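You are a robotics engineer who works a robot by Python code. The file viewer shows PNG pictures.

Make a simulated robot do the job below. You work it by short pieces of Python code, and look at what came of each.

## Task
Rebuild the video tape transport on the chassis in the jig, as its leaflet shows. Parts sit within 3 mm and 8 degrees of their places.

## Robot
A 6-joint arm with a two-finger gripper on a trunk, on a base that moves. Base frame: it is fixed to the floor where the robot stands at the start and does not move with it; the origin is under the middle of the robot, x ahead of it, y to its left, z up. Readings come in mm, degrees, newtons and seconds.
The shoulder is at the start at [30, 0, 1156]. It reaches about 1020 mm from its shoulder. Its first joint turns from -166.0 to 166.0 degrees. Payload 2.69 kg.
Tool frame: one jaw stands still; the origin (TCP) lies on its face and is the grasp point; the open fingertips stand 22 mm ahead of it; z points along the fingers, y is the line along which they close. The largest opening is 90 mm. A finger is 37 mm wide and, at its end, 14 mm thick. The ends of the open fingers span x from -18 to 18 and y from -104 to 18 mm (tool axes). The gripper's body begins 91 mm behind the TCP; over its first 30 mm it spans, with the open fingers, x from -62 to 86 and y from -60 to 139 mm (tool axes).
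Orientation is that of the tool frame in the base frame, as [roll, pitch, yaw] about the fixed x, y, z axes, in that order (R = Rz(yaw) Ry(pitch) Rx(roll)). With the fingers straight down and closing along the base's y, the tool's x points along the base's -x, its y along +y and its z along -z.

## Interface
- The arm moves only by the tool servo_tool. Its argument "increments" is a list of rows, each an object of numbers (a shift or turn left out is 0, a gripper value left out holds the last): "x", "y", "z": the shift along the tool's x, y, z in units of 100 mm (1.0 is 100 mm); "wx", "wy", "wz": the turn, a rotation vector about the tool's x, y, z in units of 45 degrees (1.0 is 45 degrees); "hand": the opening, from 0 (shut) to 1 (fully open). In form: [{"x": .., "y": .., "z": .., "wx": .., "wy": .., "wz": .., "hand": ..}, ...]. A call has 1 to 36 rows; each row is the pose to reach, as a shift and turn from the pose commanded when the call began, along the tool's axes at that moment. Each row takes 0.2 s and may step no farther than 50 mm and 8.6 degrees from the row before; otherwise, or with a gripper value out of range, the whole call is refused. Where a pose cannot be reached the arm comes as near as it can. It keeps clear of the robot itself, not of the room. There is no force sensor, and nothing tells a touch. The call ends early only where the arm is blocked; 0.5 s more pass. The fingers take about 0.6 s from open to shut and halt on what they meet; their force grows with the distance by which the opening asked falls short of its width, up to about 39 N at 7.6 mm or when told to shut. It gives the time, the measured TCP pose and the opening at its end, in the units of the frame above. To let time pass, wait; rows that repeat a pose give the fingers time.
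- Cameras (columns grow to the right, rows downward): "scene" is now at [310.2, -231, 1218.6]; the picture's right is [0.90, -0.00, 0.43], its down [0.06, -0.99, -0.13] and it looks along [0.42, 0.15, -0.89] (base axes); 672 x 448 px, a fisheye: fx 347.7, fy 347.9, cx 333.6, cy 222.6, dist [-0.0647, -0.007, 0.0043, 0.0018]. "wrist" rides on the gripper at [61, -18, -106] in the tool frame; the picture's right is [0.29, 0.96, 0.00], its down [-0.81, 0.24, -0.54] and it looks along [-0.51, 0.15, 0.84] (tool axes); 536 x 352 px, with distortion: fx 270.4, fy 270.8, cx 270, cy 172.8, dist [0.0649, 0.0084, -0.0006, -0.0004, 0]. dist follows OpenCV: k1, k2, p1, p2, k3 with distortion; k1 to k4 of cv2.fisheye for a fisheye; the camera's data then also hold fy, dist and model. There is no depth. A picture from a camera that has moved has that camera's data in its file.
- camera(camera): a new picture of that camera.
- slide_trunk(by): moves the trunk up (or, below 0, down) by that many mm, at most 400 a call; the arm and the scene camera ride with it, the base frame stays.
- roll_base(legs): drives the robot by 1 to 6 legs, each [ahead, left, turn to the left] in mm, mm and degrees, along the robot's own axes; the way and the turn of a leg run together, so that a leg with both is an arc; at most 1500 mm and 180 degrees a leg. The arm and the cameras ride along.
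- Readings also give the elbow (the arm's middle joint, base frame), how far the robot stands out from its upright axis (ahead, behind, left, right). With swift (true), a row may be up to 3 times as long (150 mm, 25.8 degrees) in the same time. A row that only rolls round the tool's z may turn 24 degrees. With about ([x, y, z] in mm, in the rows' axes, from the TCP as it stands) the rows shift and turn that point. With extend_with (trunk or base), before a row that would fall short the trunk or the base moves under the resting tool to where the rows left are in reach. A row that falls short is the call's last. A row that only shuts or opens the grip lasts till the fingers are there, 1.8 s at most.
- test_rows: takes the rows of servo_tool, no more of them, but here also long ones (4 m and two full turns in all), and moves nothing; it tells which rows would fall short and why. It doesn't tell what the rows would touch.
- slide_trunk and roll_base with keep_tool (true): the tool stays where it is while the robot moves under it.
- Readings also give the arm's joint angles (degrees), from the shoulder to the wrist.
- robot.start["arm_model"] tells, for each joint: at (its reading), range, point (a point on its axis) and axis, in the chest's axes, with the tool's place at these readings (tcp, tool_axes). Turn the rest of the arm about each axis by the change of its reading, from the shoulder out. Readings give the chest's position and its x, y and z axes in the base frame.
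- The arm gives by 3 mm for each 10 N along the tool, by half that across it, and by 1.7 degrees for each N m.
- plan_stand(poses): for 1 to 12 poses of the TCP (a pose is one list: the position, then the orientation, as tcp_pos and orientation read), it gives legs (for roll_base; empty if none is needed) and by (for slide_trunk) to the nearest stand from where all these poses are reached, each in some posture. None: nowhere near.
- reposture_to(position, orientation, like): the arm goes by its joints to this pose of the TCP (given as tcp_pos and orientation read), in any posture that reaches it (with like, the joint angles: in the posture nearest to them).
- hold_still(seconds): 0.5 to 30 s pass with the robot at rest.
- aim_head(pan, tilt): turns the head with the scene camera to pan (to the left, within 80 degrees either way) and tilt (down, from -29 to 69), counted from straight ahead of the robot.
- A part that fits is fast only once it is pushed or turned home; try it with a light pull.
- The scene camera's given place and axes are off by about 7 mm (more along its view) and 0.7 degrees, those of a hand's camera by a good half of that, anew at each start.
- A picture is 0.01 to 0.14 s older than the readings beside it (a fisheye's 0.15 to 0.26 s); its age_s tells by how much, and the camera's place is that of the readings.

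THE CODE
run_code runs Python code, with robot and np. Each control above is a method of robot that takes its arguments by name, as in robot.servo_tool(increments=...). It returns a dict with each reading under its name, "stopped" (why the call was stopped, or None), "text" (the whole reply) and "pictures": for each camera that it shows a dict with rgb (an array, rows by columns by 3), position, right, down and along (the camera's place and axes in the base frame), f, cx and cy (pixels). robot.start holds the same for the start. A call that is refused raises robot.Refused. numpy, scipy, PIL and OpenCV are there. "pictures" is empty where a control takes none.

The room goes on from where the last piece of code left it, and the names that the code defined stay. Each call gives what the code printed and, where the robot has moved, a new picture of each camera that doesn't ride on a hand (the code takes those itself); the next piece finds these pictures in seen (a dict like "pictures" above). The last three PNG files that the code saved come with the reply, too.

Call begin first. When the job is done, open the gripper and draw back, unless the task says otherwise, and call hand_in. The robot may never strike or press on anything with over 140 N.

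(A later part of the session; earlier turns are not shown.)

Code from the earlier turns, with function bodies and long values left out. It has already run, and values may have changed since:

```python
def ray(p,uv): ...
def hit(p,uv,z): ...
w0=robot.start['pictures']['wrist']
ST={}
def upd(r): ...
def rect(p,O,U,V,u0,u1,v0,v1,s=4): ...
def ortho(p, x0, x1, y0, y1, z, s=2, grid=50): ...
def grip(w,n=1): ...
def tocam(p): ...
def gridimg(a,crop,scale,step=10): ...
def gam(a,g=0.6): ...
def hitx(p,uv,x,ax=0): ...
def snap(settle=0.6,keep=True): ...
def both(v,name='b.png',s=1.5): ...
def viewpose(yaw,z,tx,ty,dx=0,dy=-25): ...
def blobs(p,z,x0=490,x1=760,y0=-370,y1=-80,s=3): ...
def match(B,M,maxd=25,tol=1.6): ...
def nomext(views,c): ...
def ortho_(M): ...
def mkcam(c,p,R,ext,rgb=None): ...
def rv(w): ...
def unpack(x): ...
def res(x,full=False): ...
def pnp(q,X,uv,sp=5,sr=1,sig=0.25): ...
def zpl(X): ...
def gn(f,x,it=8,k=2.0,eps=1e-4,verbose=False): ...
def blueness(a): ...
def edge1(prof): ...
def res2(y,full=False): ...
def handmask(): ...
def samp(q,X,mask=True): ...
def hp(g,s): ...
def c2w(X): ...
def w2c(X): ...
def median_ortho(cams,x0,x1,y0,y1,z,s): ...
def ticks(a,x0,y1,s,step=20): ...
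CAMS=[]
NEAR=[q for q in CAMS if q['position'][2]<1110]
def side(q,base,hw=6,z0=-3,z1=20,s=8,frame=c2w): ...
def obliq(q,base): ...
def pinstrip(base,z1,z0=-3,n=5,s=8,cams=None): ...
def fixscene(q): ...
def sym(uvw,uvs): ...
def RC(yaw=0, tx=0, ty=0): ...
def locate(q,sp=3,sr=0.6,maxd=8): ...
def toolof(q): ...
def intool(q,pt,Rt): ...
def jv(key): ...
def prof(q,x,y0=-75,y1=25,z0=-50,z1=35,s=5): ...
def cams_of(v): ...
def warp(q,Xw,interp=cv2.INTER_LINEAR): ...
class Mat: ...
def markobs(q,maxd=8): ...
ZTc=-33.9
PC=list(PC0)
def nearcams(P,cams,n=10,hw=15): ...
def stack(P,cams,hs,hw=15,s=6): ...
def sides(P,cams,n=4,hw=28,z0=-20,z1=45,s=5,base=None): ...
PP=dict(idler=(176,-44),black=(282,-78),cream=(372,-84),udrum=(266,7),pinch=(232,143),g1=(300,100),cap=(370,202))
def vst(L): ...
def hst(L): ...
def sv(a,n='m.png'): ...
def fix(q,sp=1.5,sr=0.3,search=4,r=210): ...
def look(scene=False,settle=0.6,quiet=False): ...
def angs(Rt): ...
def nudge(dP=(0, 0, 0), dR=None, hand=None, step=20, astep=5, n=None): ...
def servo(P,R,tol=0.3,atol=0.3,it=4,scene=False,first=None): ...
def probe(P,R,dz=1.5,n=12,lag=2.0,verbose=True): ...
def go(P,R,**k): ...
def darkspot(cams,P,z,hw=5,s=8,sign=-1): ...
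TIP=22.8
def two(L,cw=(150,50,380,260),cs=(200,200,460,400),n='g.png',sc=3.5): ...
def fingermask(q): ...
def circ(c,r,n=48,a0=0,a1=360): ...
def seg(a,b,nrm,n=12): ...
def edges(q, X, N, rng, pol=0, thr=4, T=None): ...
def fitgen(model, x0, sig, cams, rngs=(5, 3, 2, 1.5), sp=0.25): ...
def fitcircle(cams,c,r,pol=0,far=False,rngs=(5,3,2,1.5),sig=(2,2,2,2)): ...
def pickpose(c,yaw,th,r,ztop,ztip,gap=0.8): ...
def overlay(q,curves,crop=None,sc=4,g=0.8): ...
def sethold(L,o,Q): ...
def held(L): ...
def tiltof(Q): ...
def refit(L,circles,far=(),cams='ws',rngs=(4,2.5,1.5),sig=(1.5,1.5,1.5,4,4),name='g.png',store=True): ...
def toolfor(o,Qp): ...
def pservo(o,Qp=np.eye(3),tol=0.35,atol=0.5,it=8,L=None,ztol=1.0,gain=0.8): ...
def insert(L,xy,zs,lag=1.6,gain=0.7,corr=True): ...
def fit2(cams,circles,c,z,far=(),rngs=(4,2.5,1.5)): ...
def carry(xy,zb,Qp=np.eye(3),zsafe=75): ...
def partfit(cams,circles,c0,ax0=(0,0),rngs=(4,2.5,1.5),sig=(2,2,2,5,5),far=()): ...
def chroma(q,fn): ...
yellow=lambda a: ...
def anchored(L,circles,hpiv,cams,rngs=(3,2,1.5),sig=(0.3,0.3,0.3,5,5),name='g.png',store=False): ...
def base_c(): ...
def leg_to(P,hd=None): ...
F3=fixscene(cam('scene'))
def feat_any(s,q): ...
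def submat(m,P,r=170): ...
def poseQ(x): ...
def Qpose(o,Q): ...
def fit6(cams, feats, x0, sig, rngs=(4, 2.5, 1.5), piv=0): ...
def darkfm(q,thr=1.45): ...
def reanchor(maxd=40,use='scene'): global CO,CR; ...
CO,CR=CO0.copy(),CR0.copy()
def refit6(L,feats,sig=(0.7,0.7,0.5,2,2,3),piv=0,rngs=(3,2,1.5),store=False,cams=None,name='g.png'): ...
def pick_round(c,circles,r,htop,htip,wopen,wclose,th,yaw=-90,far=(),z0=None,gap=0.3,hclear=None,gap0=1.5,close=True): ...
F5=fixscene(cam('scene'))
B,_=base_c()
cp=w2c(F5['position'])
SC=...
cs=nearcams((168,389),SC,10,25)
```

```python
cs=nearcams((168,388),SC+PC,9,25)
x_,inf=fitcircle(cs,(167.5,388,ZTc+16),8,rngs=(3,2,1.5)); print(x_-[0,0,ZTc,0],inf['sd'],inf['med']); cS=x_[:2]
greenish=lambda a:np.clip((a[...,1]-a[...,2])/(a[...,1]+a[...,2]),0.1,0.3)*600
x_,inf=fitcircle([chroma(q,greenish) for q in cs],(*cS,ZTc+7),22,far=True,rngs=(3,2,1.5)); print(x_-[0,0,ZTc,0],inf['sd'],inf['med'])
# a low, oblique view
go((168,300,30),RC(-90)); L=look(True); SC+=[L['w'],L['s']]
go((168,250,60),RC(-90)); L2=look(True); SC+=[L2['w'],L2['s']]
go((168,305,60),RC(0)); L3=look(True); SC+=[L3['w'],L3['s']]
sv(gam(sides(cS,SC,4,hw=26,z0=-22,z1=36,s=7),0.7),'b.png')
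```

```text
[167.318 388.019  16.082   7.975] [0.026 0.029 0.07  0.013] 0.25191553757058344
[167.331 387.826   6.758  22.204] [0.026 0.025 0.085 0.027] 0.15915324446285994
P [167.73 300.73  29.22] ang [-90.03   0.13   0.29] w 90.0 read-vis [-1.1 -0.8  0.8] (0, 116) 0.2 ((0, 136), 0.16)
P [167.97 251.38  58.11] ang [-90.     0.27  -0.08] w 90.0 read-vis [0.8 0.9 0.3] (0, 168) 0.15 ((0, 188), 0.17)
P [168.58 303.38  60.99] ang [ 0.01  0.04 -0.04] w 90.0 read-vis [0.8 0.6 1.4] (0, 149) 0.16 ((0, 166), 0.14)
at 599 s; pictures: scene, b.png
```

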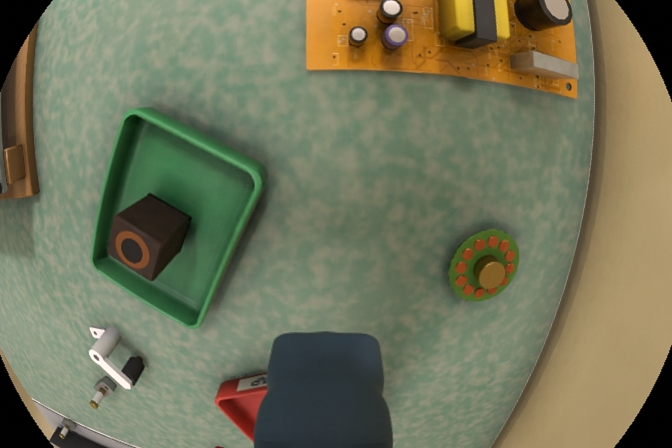

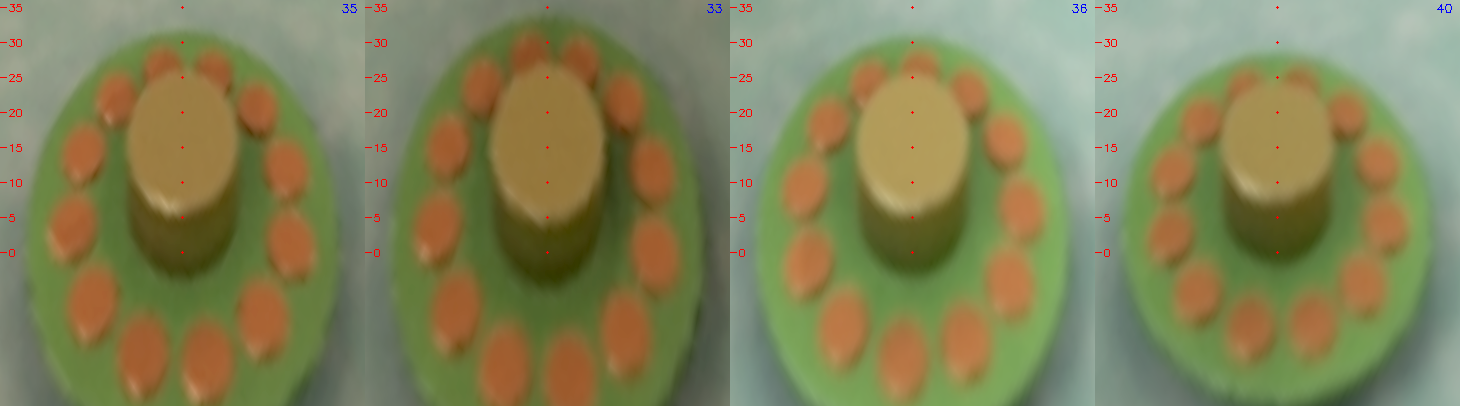

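```python
cS=np.array([167.32,387.95])
STA=[(6.8,22.2,'far'),(16.05,8.0)]
grip(40)
R=RC(0,3); P=np.array([cS[0]-22.4,cS[1],ZTc+0.4+TIP])
go(P+[-2,0,45],R)
L=servo(P+[-2,0,18],R,0.7)
x_,inf=fit2([L['w']],STA,cS,ZTc); print(x_[:2],inf['n'],inf['med'])
nudge(P+[-1.5,0,2]-L['P'],step=6); L=look()
L=servo(P+[-0.3,0,0],R,0.45,0.5,4,True,L)
x_,inf=partfit([L['w'],L['s']],STA,(*cS,ZTc)); print(x_.round(2),inf['n'],inf['med'])
sv(hst([overlay(L[k],inf['curves']) for k in 'ws']),'g.png')
```

```text
servo 2 err [ 0.09  0.14 -0.48] ang [-0.06  3.06 -0.01] (0, 39) 0.17
[167.339 388.048] 80 0.3436212832516606
P [142.78 387.74  -8.94] ang [-0.02  3.01  0.03] w 39.9 read-vis [-0.3  0.1  0.3] (0, 34) 0.21 
servo 1 err [ 0.07 -0.04  0.32] ang [-0.06  3.01  0.  ] (0, 34) 0.19
[167.49 388.11 -34.25  -0.88   0.72] 73 0.27613812224194284
at 607 s; pictures: scene, g.png
```

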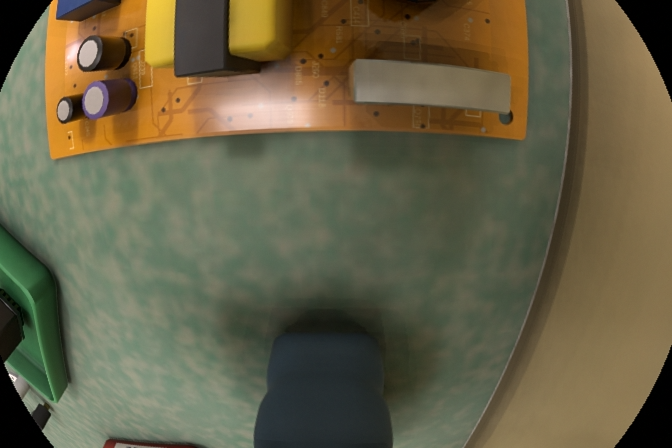

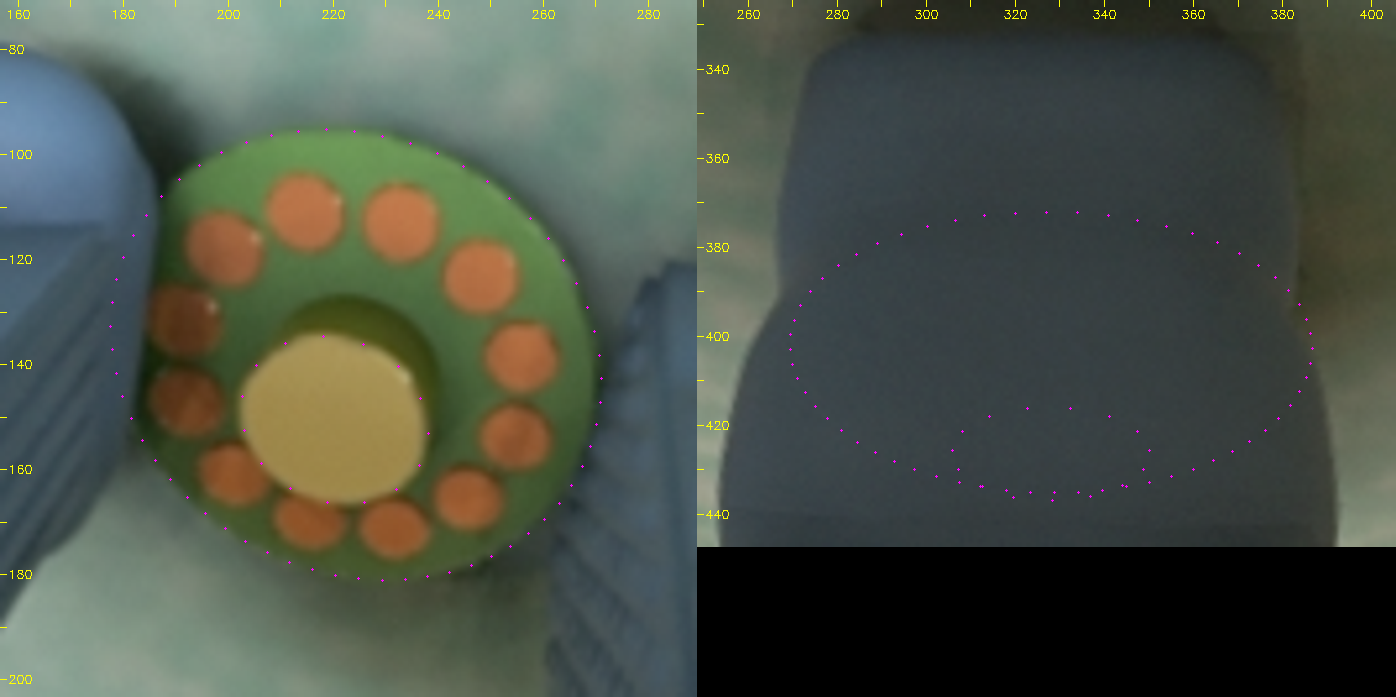

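```python
ST6=[('c',(0,0,6.8),22.1,'far'),('c',(0,0,16.05),8.0,'all')]+[('c',(15.5*np.cos(a),15.5*np.sin(a),8.5),3.05,'all') for a in np.radians(np.arange(12)*30)]
x_,inf=fit6(nearcams(cS,SC,8,25),ST6,(*cS,ZTc,0,0,87),(1,1,1,1,1,5),(2,1.5)); print(x_.round(2),inf['n'],inf['med']); xS=x_.copy()
nudge((0.6,0,-0.9)); L=look()
grip(33); La=look()
grip(26); L=look()
for l in (La,L):
    x_,inf=fit6([l['w']],ST6,xS,(1.5,1.5,0.7,4,4,5),(4,2.5,1.5)); print(x_.round(2),inf['n'],inf['med'],inf['sd'].round(2))
sv(hst([overlay(l['w'],inf['curves']) for l in (La,L)]),'g.png')
```

```text
[167.19 387.83 -33.82  -0.11   0.04  86.3 ] 3607 0.26285507164393307
P [145.68 388.14 -10.77] ang [-0.06  2.96  0.11] w 39.9 read-vis [ 0.8 -0.2  0.7] (0, 35) 0.19 
P [145.63 388.37 -10.76] ang [-0.07  3.12  0.13] w 32.8 read-vis [ 1.  -0.2  0.7] (0, 34) 0.2 
P [146.01 388.51 -10.76] ang [-0.08  3.08  0.32] w 29.4 read-vis [ 0.9 -0.2  0.7] (0, 34) 0.2 
[168.22 387.68 -32.46  -0.14   3.58  87.17] 325 0.2317927880648902 [0.03 0.12 0.18 0.17 0.19 0.07]
[167.41 387.29 -31.81  -0.99   3.95  87.27] 292 0.23545274728681304 [0.04 0.12 0.18 0.18 0.23 0.09]
at 611 s; pictures: scene, g.png
```

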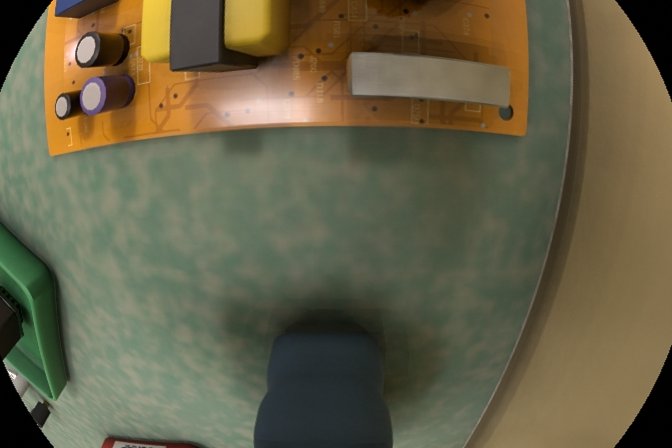

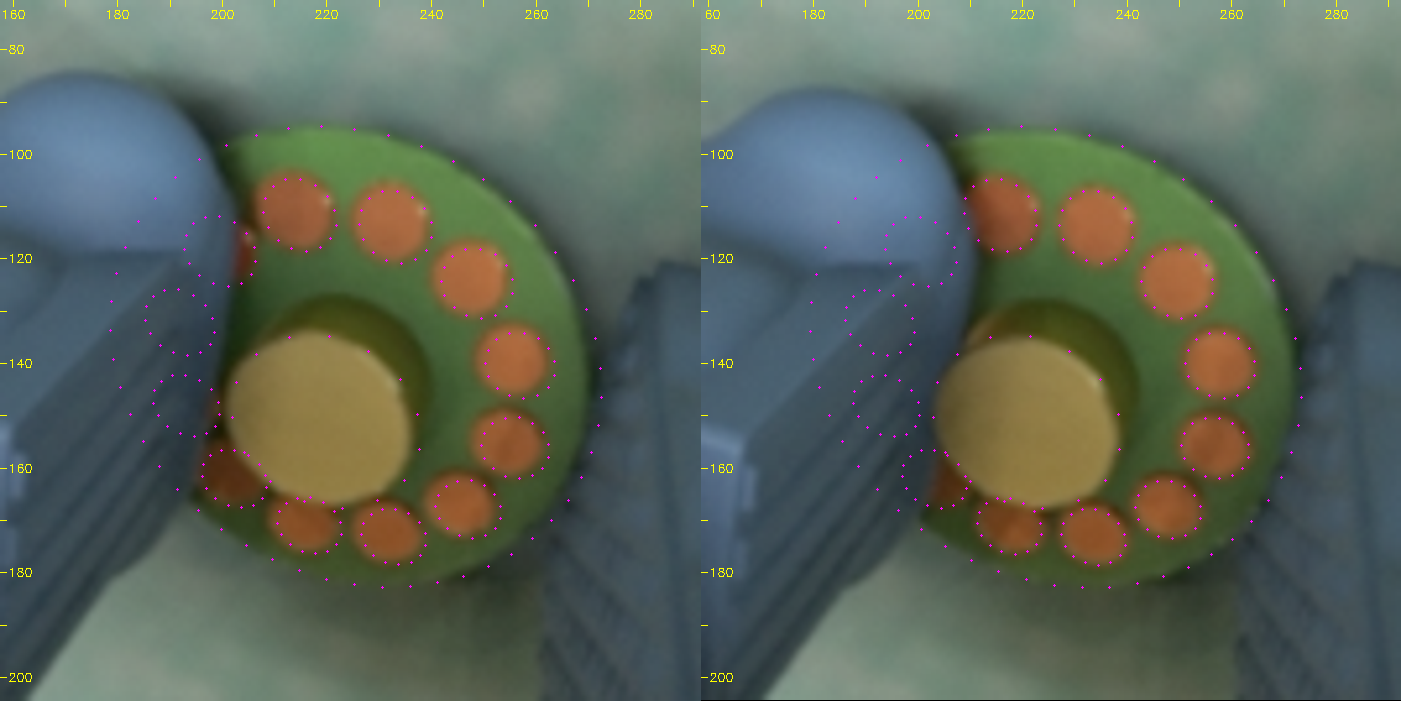

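```python
Lg=dict(L)
nudge((0,0,4.5),step=1.5); L=look(); L1=dict(L)
upd(robot.hold_still(seconds=8)); L=look()
sv(hst([gridimg(l['w']['rgb'],(180,80,290,195),4.6) for l in (Lg,L1,L)]),'g.png')
```

```text
P [145.52 388.35  -7.13] ang [-0.05  3.09  0.36] w 29.4 read-vis [0.6 0.4 1.3] (0, 36) 0.21 
P [145.52 388.35  -7.19] ang [-0.06  3.1   0.34] w 29.4 read-vis [0.6 0.4 1.2] (0, 36) 0.21
at 621 s; pictures: scene, g.png
```

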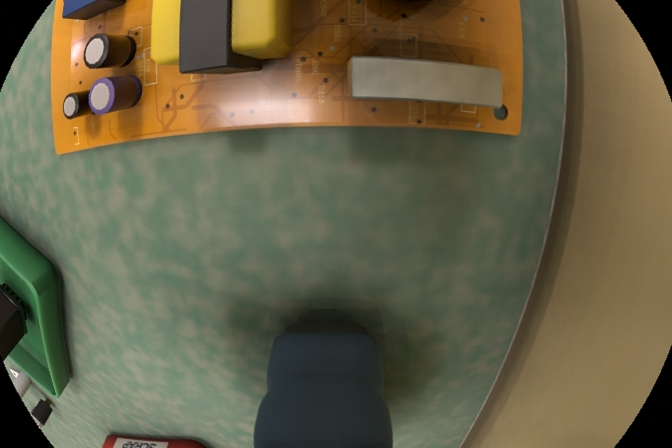

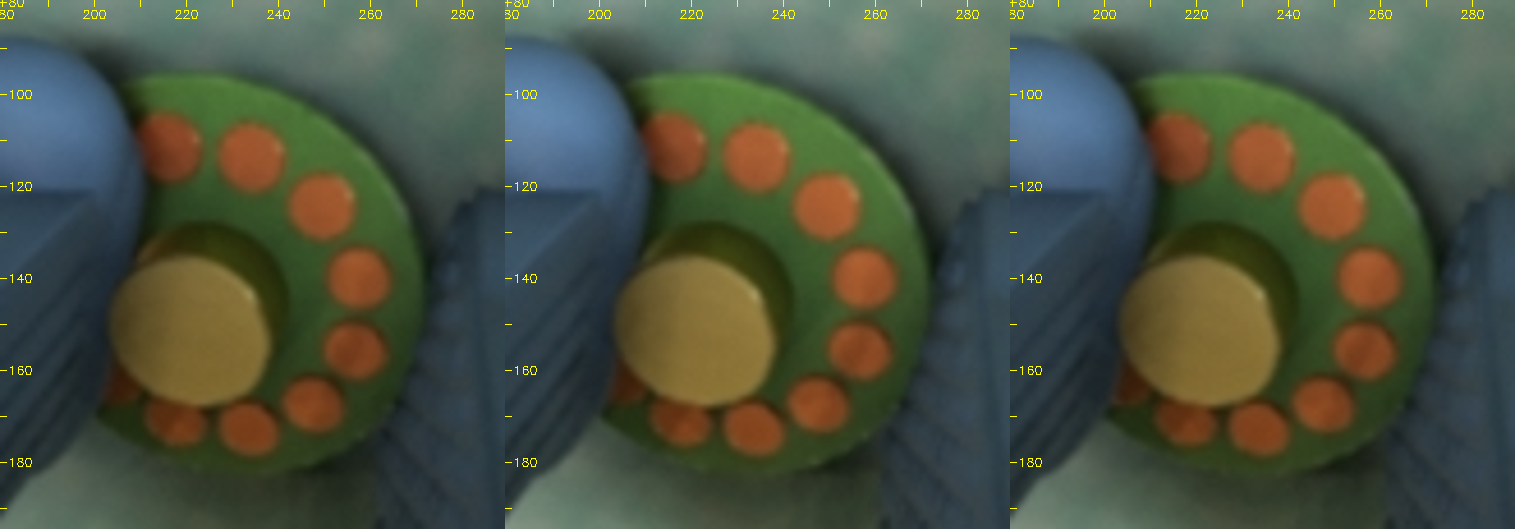

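```python
sethold(Lg,(167.9,387.8,ZTc+0.3),poseQ([0,0,0,0,2.5,87]))
nudge((0,0,20),step=6); nudge((0,-30,50),step=12); nudge((0,-60,45),step=15)
QS=rv([0,0,87])
P,R=toolfor((0,-42.4,85),QS); go(P,R,step=20)
P,R=toolfor((0,-42.4,62),QS); go(P,R,step=8)
L=look(True); Ls=[]
for pan in (30,-30):
    upd(robot.aim_head(pan=pan,tilt=40)); Ls.append(look(True))
sv(hst([gridimg(gam(Ls[0]['s']['rgb']),(472,100,672,330),3.3),gridimg(gam(Ls[1]['s']['rgb']),(0,100,200,330),3.3)]),'b.png')
sv(gridimg(L['w']['rgb'],(150,40,330,220),4),'g.png')
```

```text
P [-23.36 -44.09  84.16] ang [-0.05  5.63  0.03] w 29.4 read-vis [ 0.6  0.1 -0.4] (7, 17) 0.25 ((22, 46), 0.13)
P [-23.34 -44.15  84.15] ang [-0.07  5.62 -0.02] w 29.4 read-vis [ 0.7  0.2 -0.4] (7, 16) 0.24 ((5, 21), 0.15)
P [-23.36 -44.13  84.14] ang [-0.06  5.63 -0.01] w 29.4 read-vis [ 0.7  0.1 -0.4] (7, 17) 0.29 ((16, 114), 0.09)
at 637 s; pictures: scene, b.png, g.png
```

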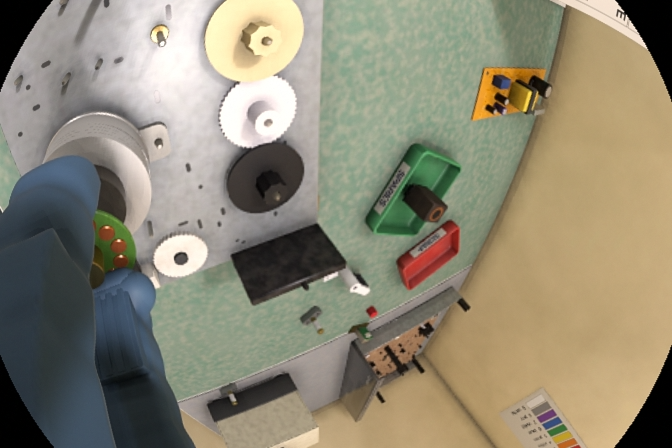

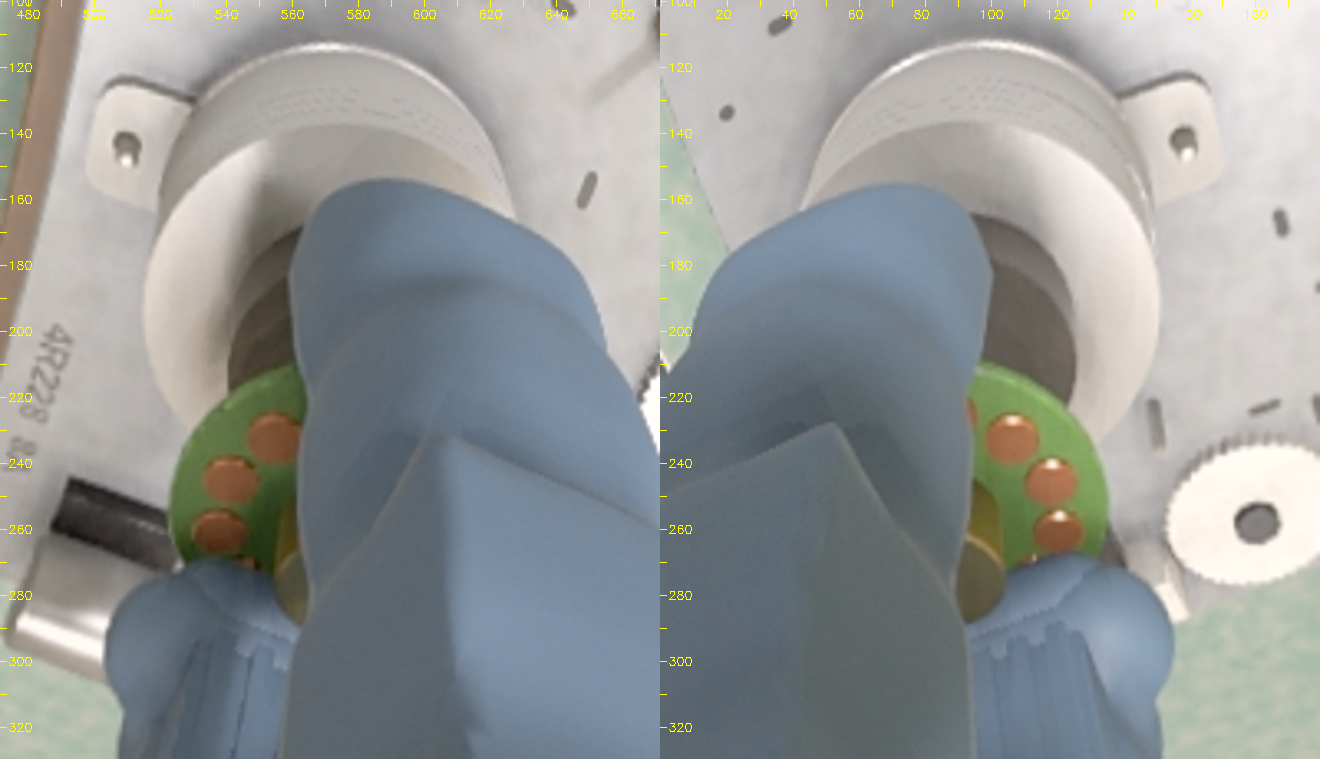

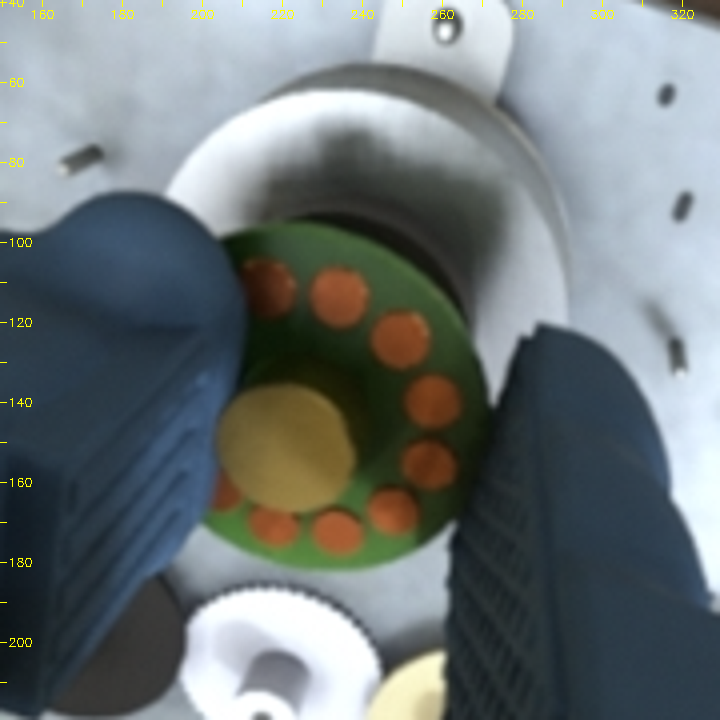

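```python
def fit6m(pairs,x0,sig,rngs=(3,2,1.5),piv=0):
    # pairs: list of (camera, features)
    pres={}
    for q,feats in pairs:
        pre=[]
        for f in feats:
            if f[0]=='c':
                X,N=circ(f[1],f[2],100 if f[2]>10 else (40 if f[2]>5 else 20)); T=np.cross(N,[0,0,1.]); pre.append((X,N,T,f[3],f[4] if len(f)>4 else 0))
            else:
                a,b=np.array(f[1],float),np.array(f[2],float); n=max(4,int(np.linalg.norm(b-a)/(1.2 if np.linalg.norm(b-a)<60 else 4)))
                X,N=seg(a,b,f[3],n); T=np.tile((b-a)/np.linalg.norm(b-a),(n,1)); pre.append((X,N,T,f[4] if len(f)>4 else 'all',f[5] if len(f)>5 else 0))
        pres[id(q)]=pre
    def model(x,q):
        Q=poseQ(x); out=[]
        for X,N,T,mode,pol in pres[id(q)]:
            X=c2w((X-[0,0,piv])@Q.T+x[:3]); N=N@Q.T@CR.T; T=T@Q.T@CR.T
            d=q['position']-X; f=(d*N).sum(1)/np.linalg.norm(d,axis=1)
            keep=f<0.02 if mode=='far' else (f>-0.02 if mode=='near' else np.ones(len(X),bool))
            out.append((X,N,T,pol,keep))
        return out
    x0=np.array(x0,float); x0[:3]+=poseQ(x0)[:,2]*piv
    x,inf=fitgen(model,x0,sig,[q for q,_ in pairs],rngs)
    inf['curves']=[e[0][e[4]][::2] for q,_ in pairs[:3] for e in model(x,q) if e[4].sum()>1]
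    x[:3]-=poseQ(x)[:,2]*piv
    return x,inf
redn=lambda a:np.clip((a[...,0]-a[...,1])/(a[...,0]+a[...,1]),-0.12,0.2)*400
grn=lambda a:np.clip((a[...,1]-a[...,2])/(a[...,1]+a[...,2]),0.05,0.2)*600
def stapairs(cams,hc=8.5,rc=3.0,rr=15.5):
    coils=[f for a in np.radians(np.arange(12)*30) for f in (('c',(rr*np.cos(a),rr*np.sin(a),hc),rc,'far',-1),('c',(rr*np.cos(a),rr*np.sin(a),6.9),rc,'near',-1))]
    out=[]
    for q in cams:
        out+=[(chroma(q,redn),coils),(chroma(q,grn),[('c',(0,0,6.8),22.2,'far',-1),('c',(0,0,5.3),22.2,'near',-1)]),(dict(q),[('c',(0,0,16.05),8.0,'all')])]
    return out
for hc,rc in ((8.2,3.0),(8.5,3.1),(8.8,3.2)):
    x_,inf=fit6m(stapairs(nearcams(cS,SC,5,25),hc,rc),xS,(1,1,1,1,1,3),(1.5,1.5)); print(hc,rc,x_.round(2),inf['n'],round(inf['med'],3))
o,Q=held(L); x0=Qpose(o,Q); print(x0)
for cams in ([L['w'],Ls[0]['s'],Ls[1]['s']],[L['w'],Ls[1]['s']],[L['w']]):
    x_,inf=fit6m(stapairs(cams,8.5,3.1),x0,(1,1,1,4,4,3)); print(x_.round(2),inf['n'],round(inf['med'],3),inf['sd'].round(2))
x_,inf=fit6m(stapairs([L['w'],Ls[0]['s'],Ls[1]['s']],8.5,3.1),x0,(1,1,1,4,4,3)); xH=x_.copy()
sv(hst([overlay(q,inf['curves']) for q in (L['w'],Ls[1]['s'])]),'g.png')
x_,inf=partfit([L['w'],L['s'],Ls[0]['s'],Ls[1]['s']],[(12.95,31.05)],(0,-42.5,20),sig=(1,1,0.1,0.1,0.1),rngs=(2,1.5)); print('udrum',x_)
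```

```text
8.2 3.0 [167.23 387.81 -33.08   0.37  -1.02  85.31] 1937 0.46
8.5 3.1 [167.19 387.81 -33.18   0.55  -0.53  86.21] 1966 0.418
8.8 3.2 [167.21 387.85 -33.33   0.58  -0.38  86.36] 1966 0.333
[ -0.477 -44.665  62.317   0.287  -0.057  87.044]
[ -0.79 -44.45  62.69  -0.65   0.94  87.23] 442 0.444 [0.03 0.03 0.03 0.12 0.16 0.09]
[ -0.77 -44.56  62.92  -1.59   0.86  87.26] 340 0.435 [0.04 0.03 0.04 0.16 0.17 0.11]
[ -1.18 -45.67  64.54  -2.21   1.53  87.03] 239 0.424 [0.05 0.14 0.22 0.21 0.31 0.12]
udrum [  0.029 -42.843  19.927   0.005   0.061]
at 637 s; pictures: g.png
```

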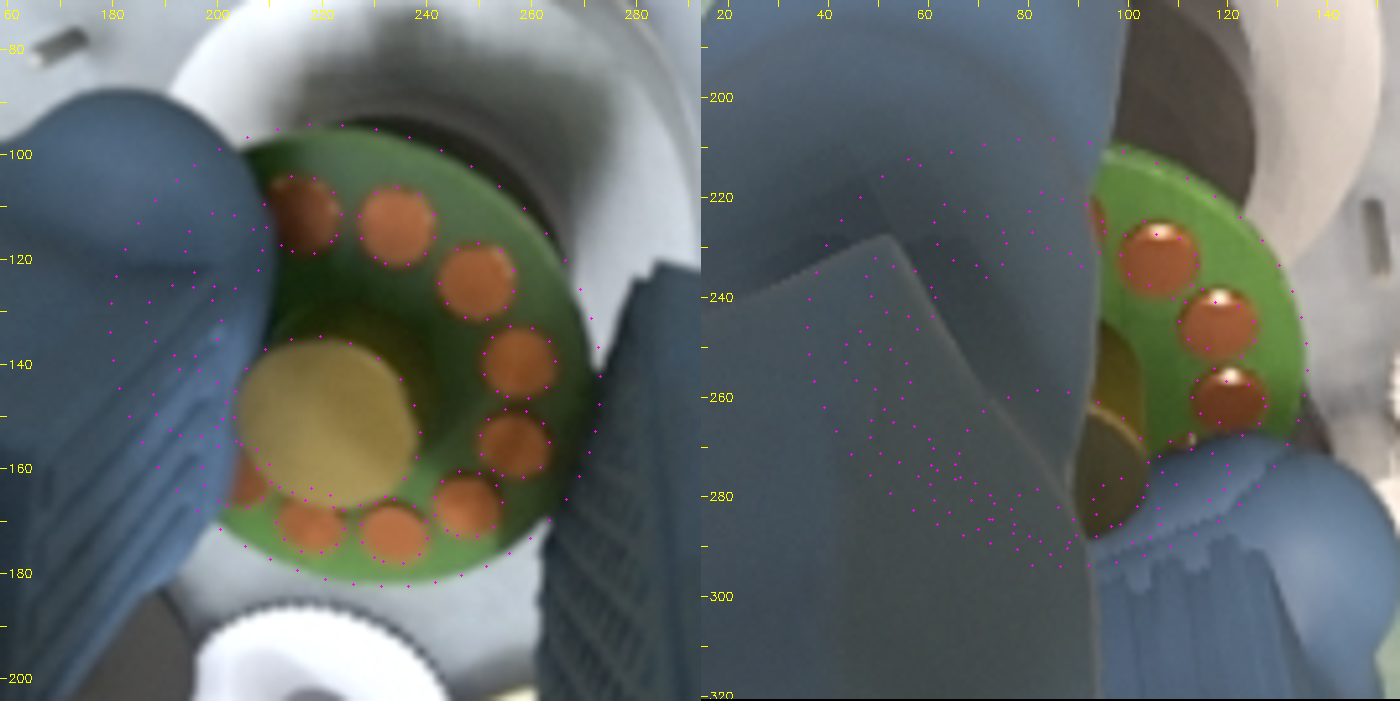

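```python
sethold(L,(-0.75,-44.5,62.3),poseQ([0,0,0,-0.5,0.9,87.2]))
upd(robot.aim_head(pan=0,tilt=20))
cT=np.array([0.05,-42.45])
L=pservo((*cT,52.5),rv([0,0,87.2]),it=6)
L,ims=insert(L,cT,(50.5,49,47.5,46,44.5,43,41.5),lag=1.4)
sv(hst([gridimg(a,(180,80,290,195),3.5) for a in ims[-4:]]),'g.png')
```

```text
e [-0.78 -2.14  9.78] a 1.01 (7, 16) 0.28 29.4
  e [-0.94 -0.61  0.7 ] a 0.14 (7, 11) 0.14 29.4
  e [0.25 0.48 0.5 ] a 0.16 (8, 8) 0.18 29.4
  e [0.16 0.6  0.4 ] a 0.13 (7, 8) 0.16 29.4
  e [0.2  0.56 0.44] a 0.13 (8, 8) 0.16 29.4
  e [ 0.34 -0.62 -0.88] a 0.16 (7, 11) 0.13 29.4
  e [-0.6   0.39 -0.18] a 0.11 (8, 10) 0.28 29.4
cmd z 50.5 part [ 0.86 -0.04 50.68] ang [-0.12  6.4  -0.45] 29.4 (8, 8)
cmd z 49 part [ 0.02 -0.27 48.86] ang [-0.11  6.45 -0.43] 29.4 (8, 9)
cmd z 47.5 part [ 0.24 -0.46 47.64] ang [-0.1   6.39 -0.48] 29.4 (7, 7)
cmd z 46 part [-0.27  0.04 45.99] ang [-0.12  6.37 -0.55] 29.4 (7, 6)
cmd z 44.5 part [-0.25  0.01 44.49] ang [-0.12  6.45 -0.47] 29.4 (6, 2)
cmd z 43 part [-0.5   0.66 43.58] ang [-0.2   6.97 -0.33] 29.2 (6, 3)
cmd z 41.5 part [-0.52  0.63 43.59] ang [-0.16  6.95 -0.35] 29.2 (6, 3)
held up
at 653 s; pictures: scene, g.png
```

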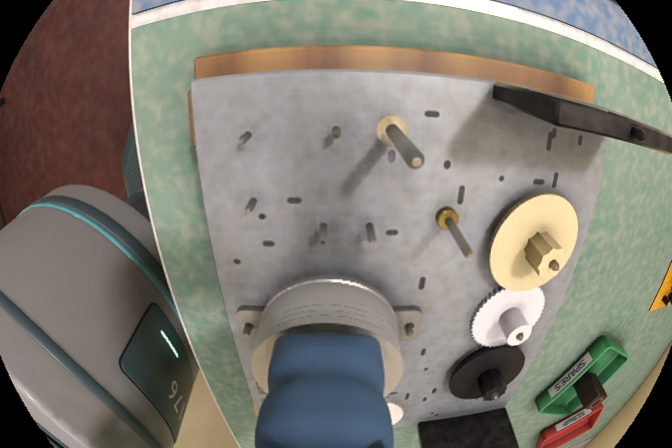

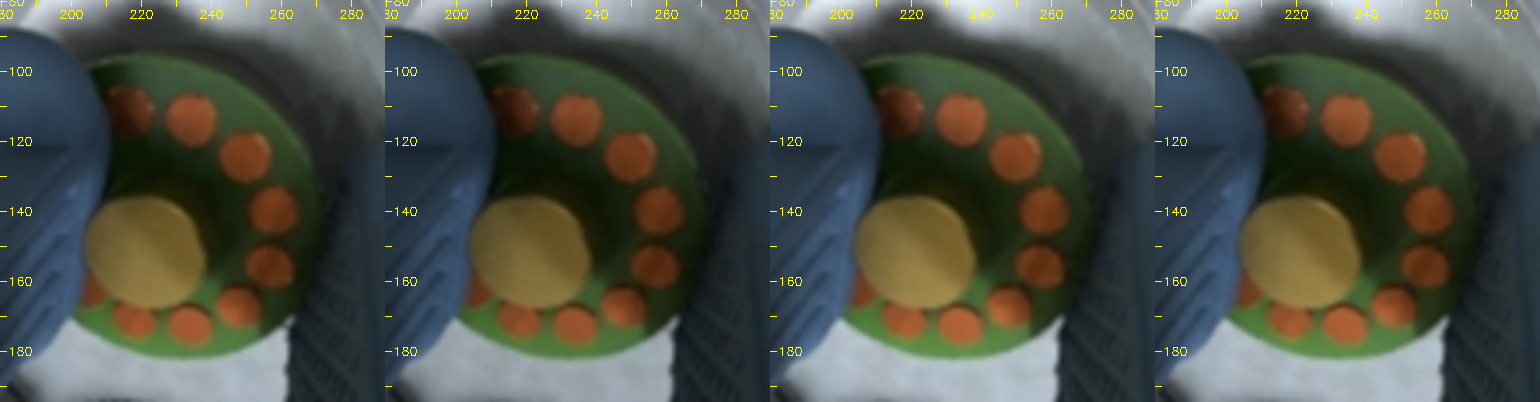

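```python
nudge((0,0,1.5)); grip(38); nudge((-2,0,1)); nudge((0,0,45),step=10); grip(90)
CV=[]
for P,yw in (((20,-10,130),0),((30,-40,130),-70)):
    go(P,RC(yw)); L=look(True); CV+=[L['w'],L['s']]
x_,inf=fit6m(stapairs(CV,8.8,3.2),(*cT,43,0,0,87),(1,1,1,3,3,4)); print(x_.round(2),inf['n'],round(inf['med'],3),inf['sd'].round(2))
x_,inf=fitcircle(CV,(*cT,59),8,rngs=(3,2,1.5)); print(x_,inf['sd'])
sv(hst([overlay(q,[c2w(circ(x_[:3],8)[0]),c2w(circ((0,-42.5,49.8),22.2)[0])]) for q in CV[2:]]),'g.png')
```

```text
P [ 20.59  -9.94 131.25] ang [-0.01 -0.15 -0.31] w 90.0 read-vis [ 0.2 -1.1  1. ] (18, 72) 0.12 ((23, 113), 0.09)
P [ 29.81 -38.41 127.45] ang [-69.8    0.27   0.4 ] w 90.0 read-vis [ 0.3 -0.4  0.1] (8, 82) 0.1 ((23, 71), 0.14)
[  0.12 -41.84  43.87  -0.42  -0.27  87.59] 1574 0.267 [0.01 0.01 0.02 0.09 0.09 0.04]
[  0.089 -41.811  59.96    7.935] [0.022 0.023 0.046 0.016]
at 661 s; pictures: scene, g.png
```

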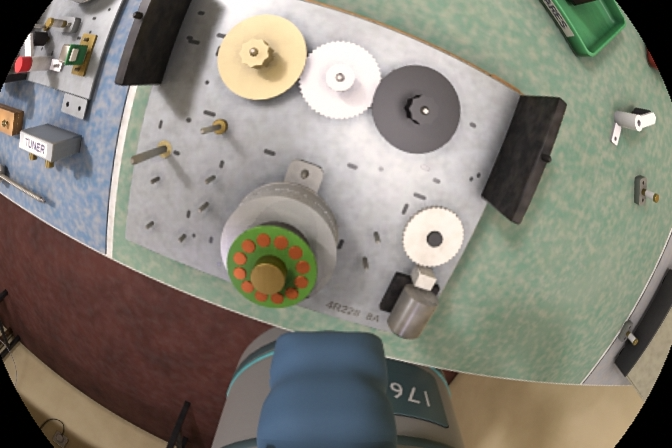

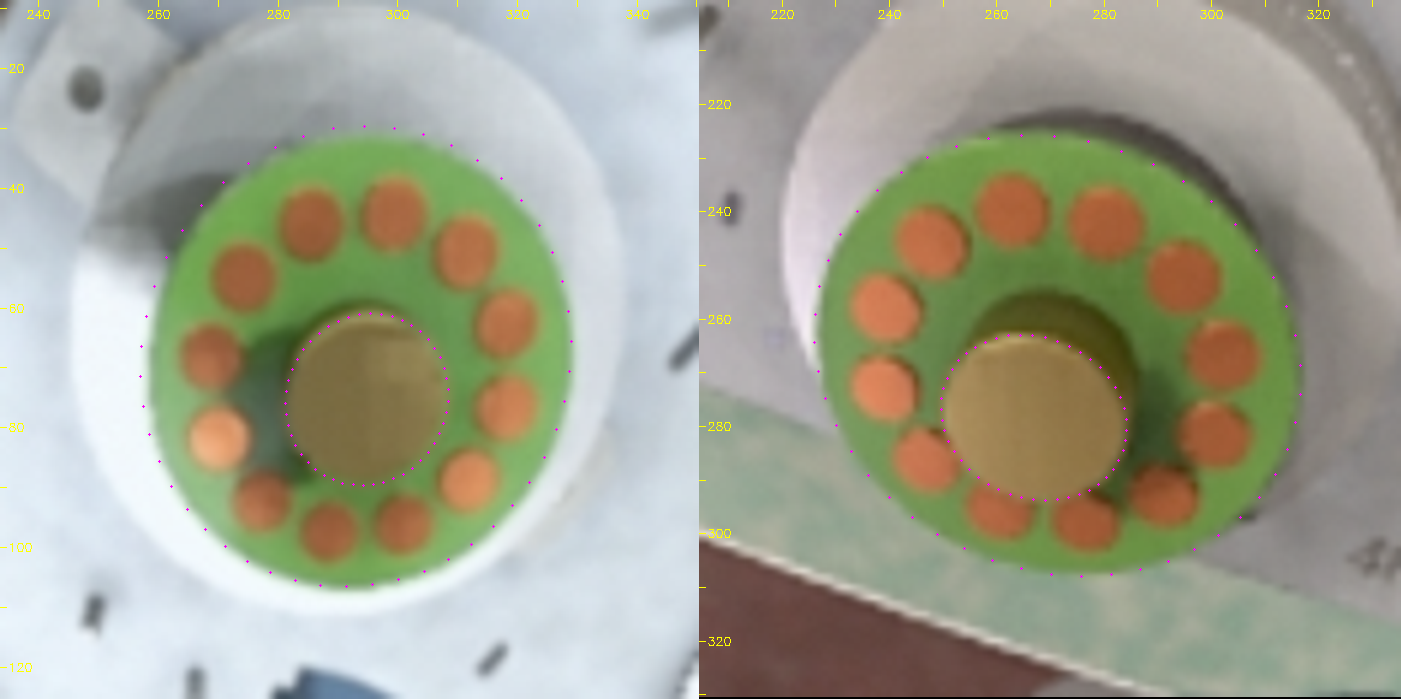

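```python
grip(40)
def press(xy,ztop,yaw,over=5,yoff=5):
    R=RC(yaw); sd=CR.T@R[:,1]
    P=np.r_[xy,ztop+TIP]-sd*yoff
    go(P+[0,0,25],R); L=servo(P+[0,0,3],R,0.8,0.6,3); zc=L['P'][2]
    while zc>P[2]-over:
        nudge((0,0,-2),step=1); zc-=2; L=look(quiet=True); print(round(zc-TIP,1),'tip at',(L['P']+sd*yoff-[0,0,TIP]).round(2),L['w']['n'])
    nudge((0,0,P[2]-zc+25),step=6)
press((0.1,-41.9),60,-90)
```

```text
servo 2 err [-0.7   0.09 -0.1 ] ang [-90.16   0.1    0.07] (12, 28) 0.08
60.9 tip at [ -0.2  -41.89  61.42] (12, 27)
58.9 tip at [ -0.35 -41.66  60.84] (12, 27)
56.9 tip at [ -0.32 -41.69  60.75] (12, 27)
54.9 tip at [ -0.33 -41.7   60.67] (12, 27)
at 672 s; pictures: scene
```

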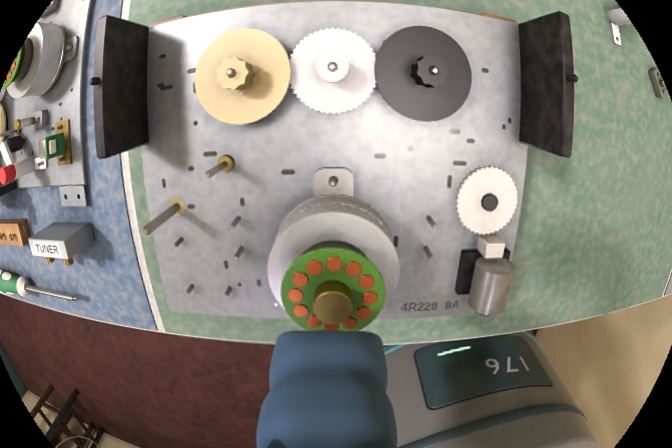

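```python
GH=[('c',(9.03,0,9),1.65,'all',1),('c',(-9.03,0,9),1.65,'all',1),('c',(0,0,31),4.0,'all')]
def boxtop(hx,hy,z,cr=2.5,mode='all',cx=0,cy=0):
    return [('s',(cx-hx+cr,cy+hy,z),(cx+hx-cr,cy+hy,z),(0,1,0),mode),('s',(cx-hx+cr,cy-hy,z),(cx+hx-cr,cy-hy,z),(0,-1,0),mode),('s',(cx+hx,cy-hy+cr,z),(cx+hx,cy+hy-cr,z),(1,0,0),mode),('s',(cx-hx,cy-hy+cr,z),(cx-hx,cy+hy-cr,z),(-1,0,0),mode)]
c1=nearcams(PP['g1'],PC,10); c2=nearcams(PP['g2'],PC,10,10)
sv(vst([stack(PP['g1'],c1,(0,8,9,10,30,31,32),18,6),stack((426,-44),c2,(0,8,9,10,30,31,32),18,6)]),'g.png')
sv(hst([ticks(median_ortho(NEAR,55,125,-85,15,z,4),55,15,4,10) for z in (4,8,18,26,30)]),'b.png')
sv(sides((89,-58),CAMS,4,hw=30,z0=-15,z1=50,s=5,base=0),'m.png')
```

```text
at 672 s; pictures: g.png, b.png, m.png
```

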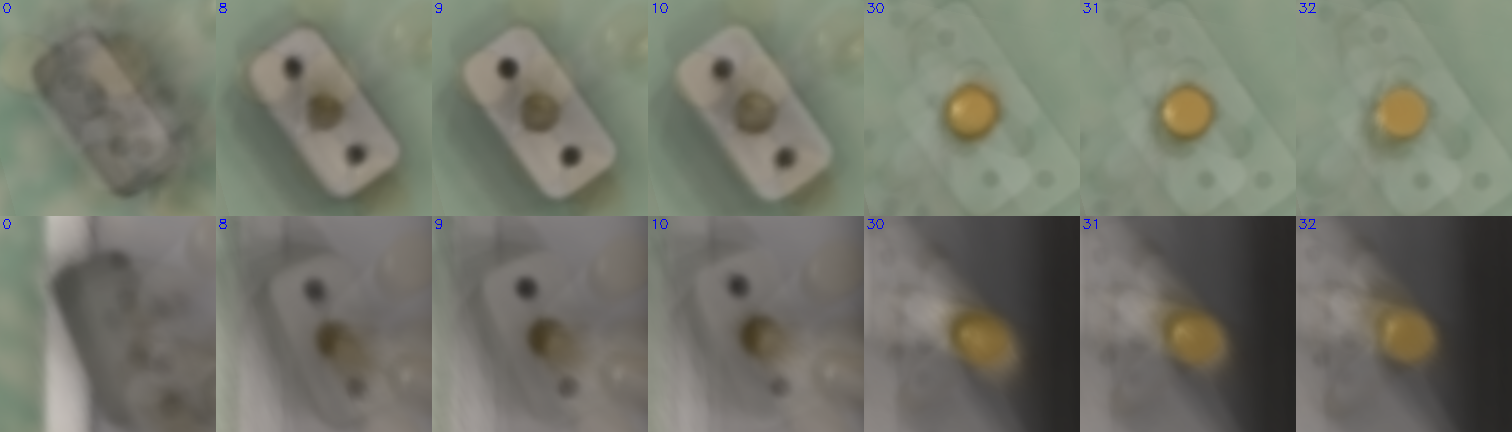

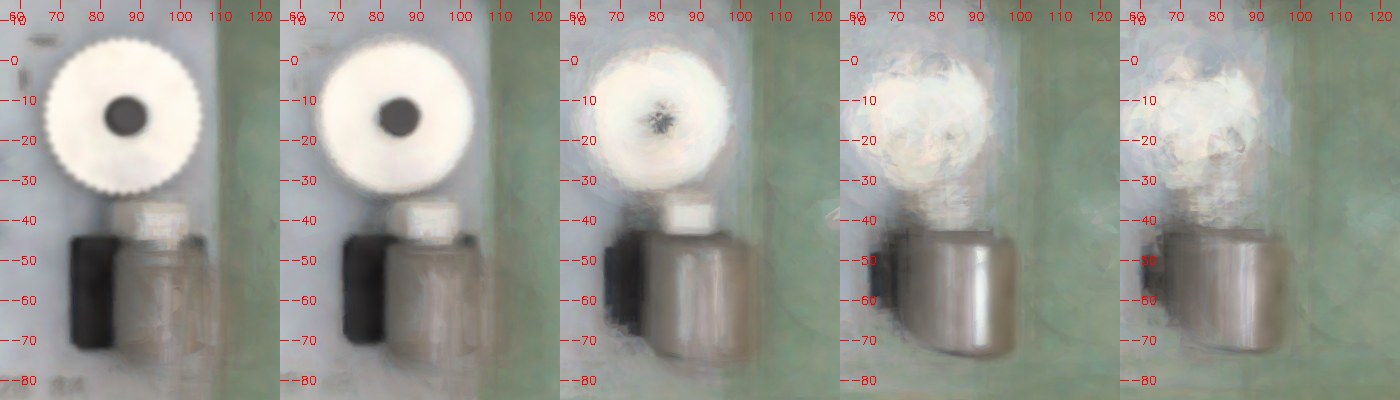

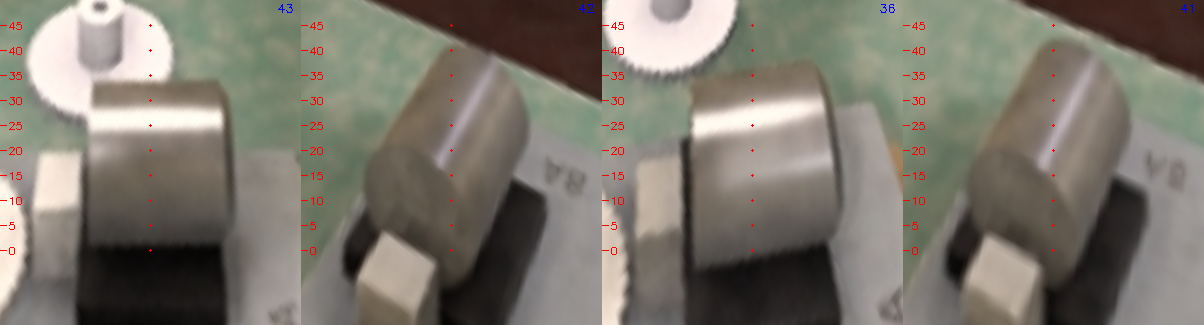

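```python
GF=GH+boxtop(14,7,9,mode='far')
xg1,inf=fit6(c1,GF,(299.8,99.3,ZTc,0,0,125.3),(1,1,1,.1,.1,3),(2,1.5)); print(xg1.round(2),inf['n'],inf['med'])
x_,inf=fitcircle(c1,(*xg1[:2],ZTc+31),4,rngs=(2,1.5)); print(x_-[0,0,ZTc,0])
xg2,inf2=fit6(c2,GH,(427,-46,ZTc,0,0,113),(2,2,0.3,.1,.1,3),(3,2,1.5)); print(xg2.round(2),inf2['n'],inf2['med'])
def tool_at(c,yaw,ytool,xtool,z,th=0):
    R=RC(yaw,-th); R0=CR.T@RC(yaw)
    P=np.array([c[0],c[1],0.])-R0[:,0]*xtool-R0[:,1]*ytool; P[2]=z
    return P,R
def descend(c,yaw,ytool,xtool,z,hclear,wopen,th=0,back=1.3):
    grip(wopen)
    P,R=tool_at(c,yaw,ytool-back,xtool,z,th)
    go(P+[0,0,hclear+25],R)
    L=servo(P+[0,0,hclear],R,0.7)
    nudge(P+[0,0,3]-L['P'],step=7); L=look()
    P,R=tool_at(c,yaw,ytool-0.3,xtool,z,th)
    return servo(P,R,0.5,0.5,3,True,L)
go((150,0,130),RC(-70))
L=descend(xg1[:2],xg1[5]-180,-3.55,2,ZTc+9.2+TIP,30,17)
x_,inf=fit6([L['w'],L['s']],GF,xg1,(1,1,.05,.1,.1,3),(2,1.5)); print(x_.round(2),inf['n'],inf['med'])
sv(hst([overlay(L[k],inf['curves']) for k in 'ws']),'g.png')
```

```text
[299.77  99.22 -33.81  -0.47   0.23 125.55] 1080 0.22423672363784725
[299.649  99.182  31.669   4.055]
[426.95 -46.14 -33.6    0.1    0.54 113.07] 795 0.26778481375839136
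servo 3 err [-0.2  -0.11  0.12] ang [-54.71  -0.28   0.23] (0, 98) 0.14
P [299.11 103.52   1.13] ang [-54.7   -0.29   0.28] w 16.7 read-vis [-0.1  1.2  0.2] (0, 76) 0.16 
servo 1 err [-0.07 -0.46  0.02] ang [-54.2   -0.25  -0.14] (0, 75) 0.18
[300.01  98.89 -33.81  -0.43   0.23 125.02] 47 0.3320187310240684
at 685 s; pictures: scene, g.png
```

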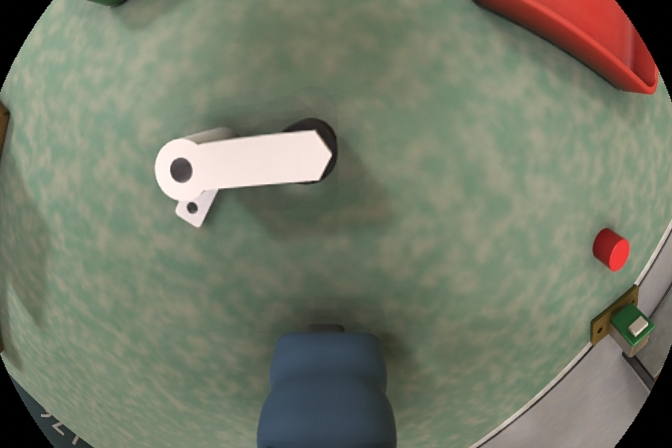

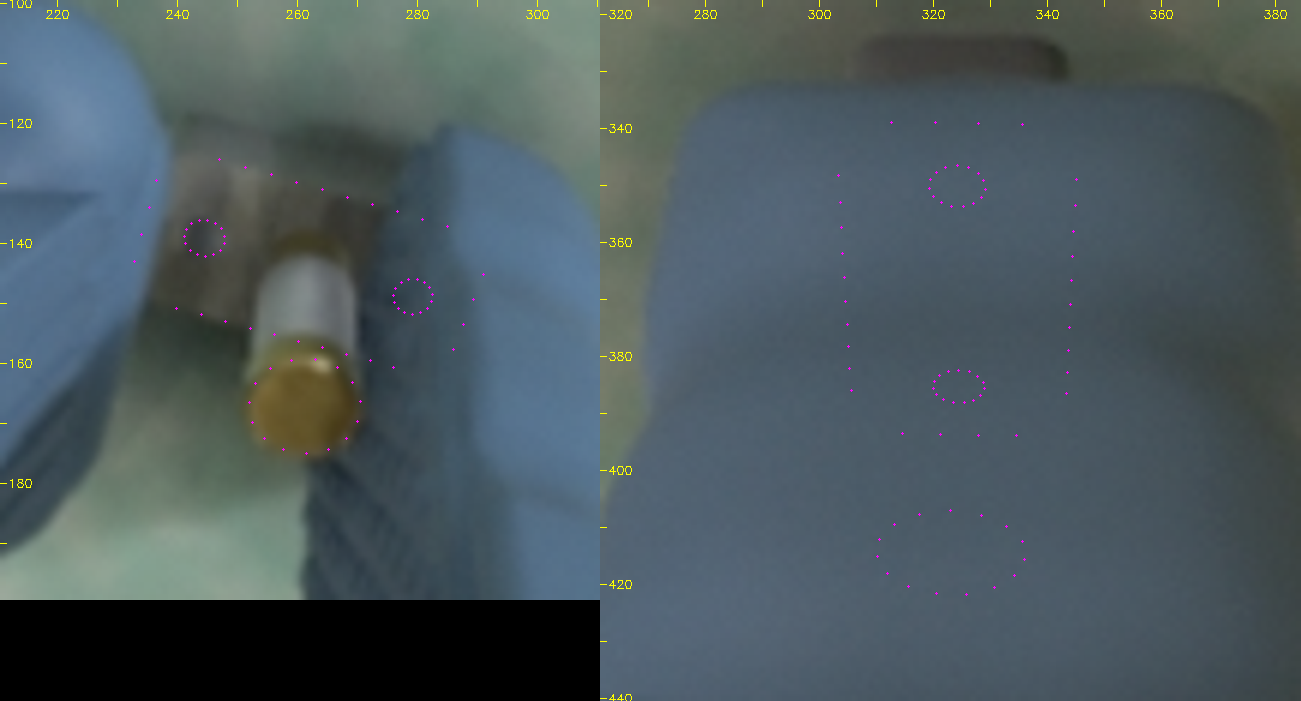

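```python
Lp=dict(L)
grip(11); grip(3); L=look(True); Lg=dict(L)
nudge((0,0,5),step=2); L=look(True)
sv(vst([hst([gridimg(gam(l['w']['rgb']),(220,105,300,185),6) for l in (Lp,Lg,L)]),hst([gridimg(gam(l['s']['rgb']),(285,305,365,345),6) for l in (Lp,Lg,L)])]),'g.png')
```

```text
P [298.38 103.47  -1.84] ang [-54.17   0.29  -0.45] w 7.7 read-vis [ 1.3  0.5 -0.1] (0, 69) 0.2 ((0, 116), 0.13)
P [298.55 103.88   3.76] ang [-54.18   0.27  -0.49] w 7.7 read-vis [ 1.1 -0.7  0.1] (0, 75) 0.18 ((0, 117), 0.13)
at 689 s; pictures: scene, g.png
```

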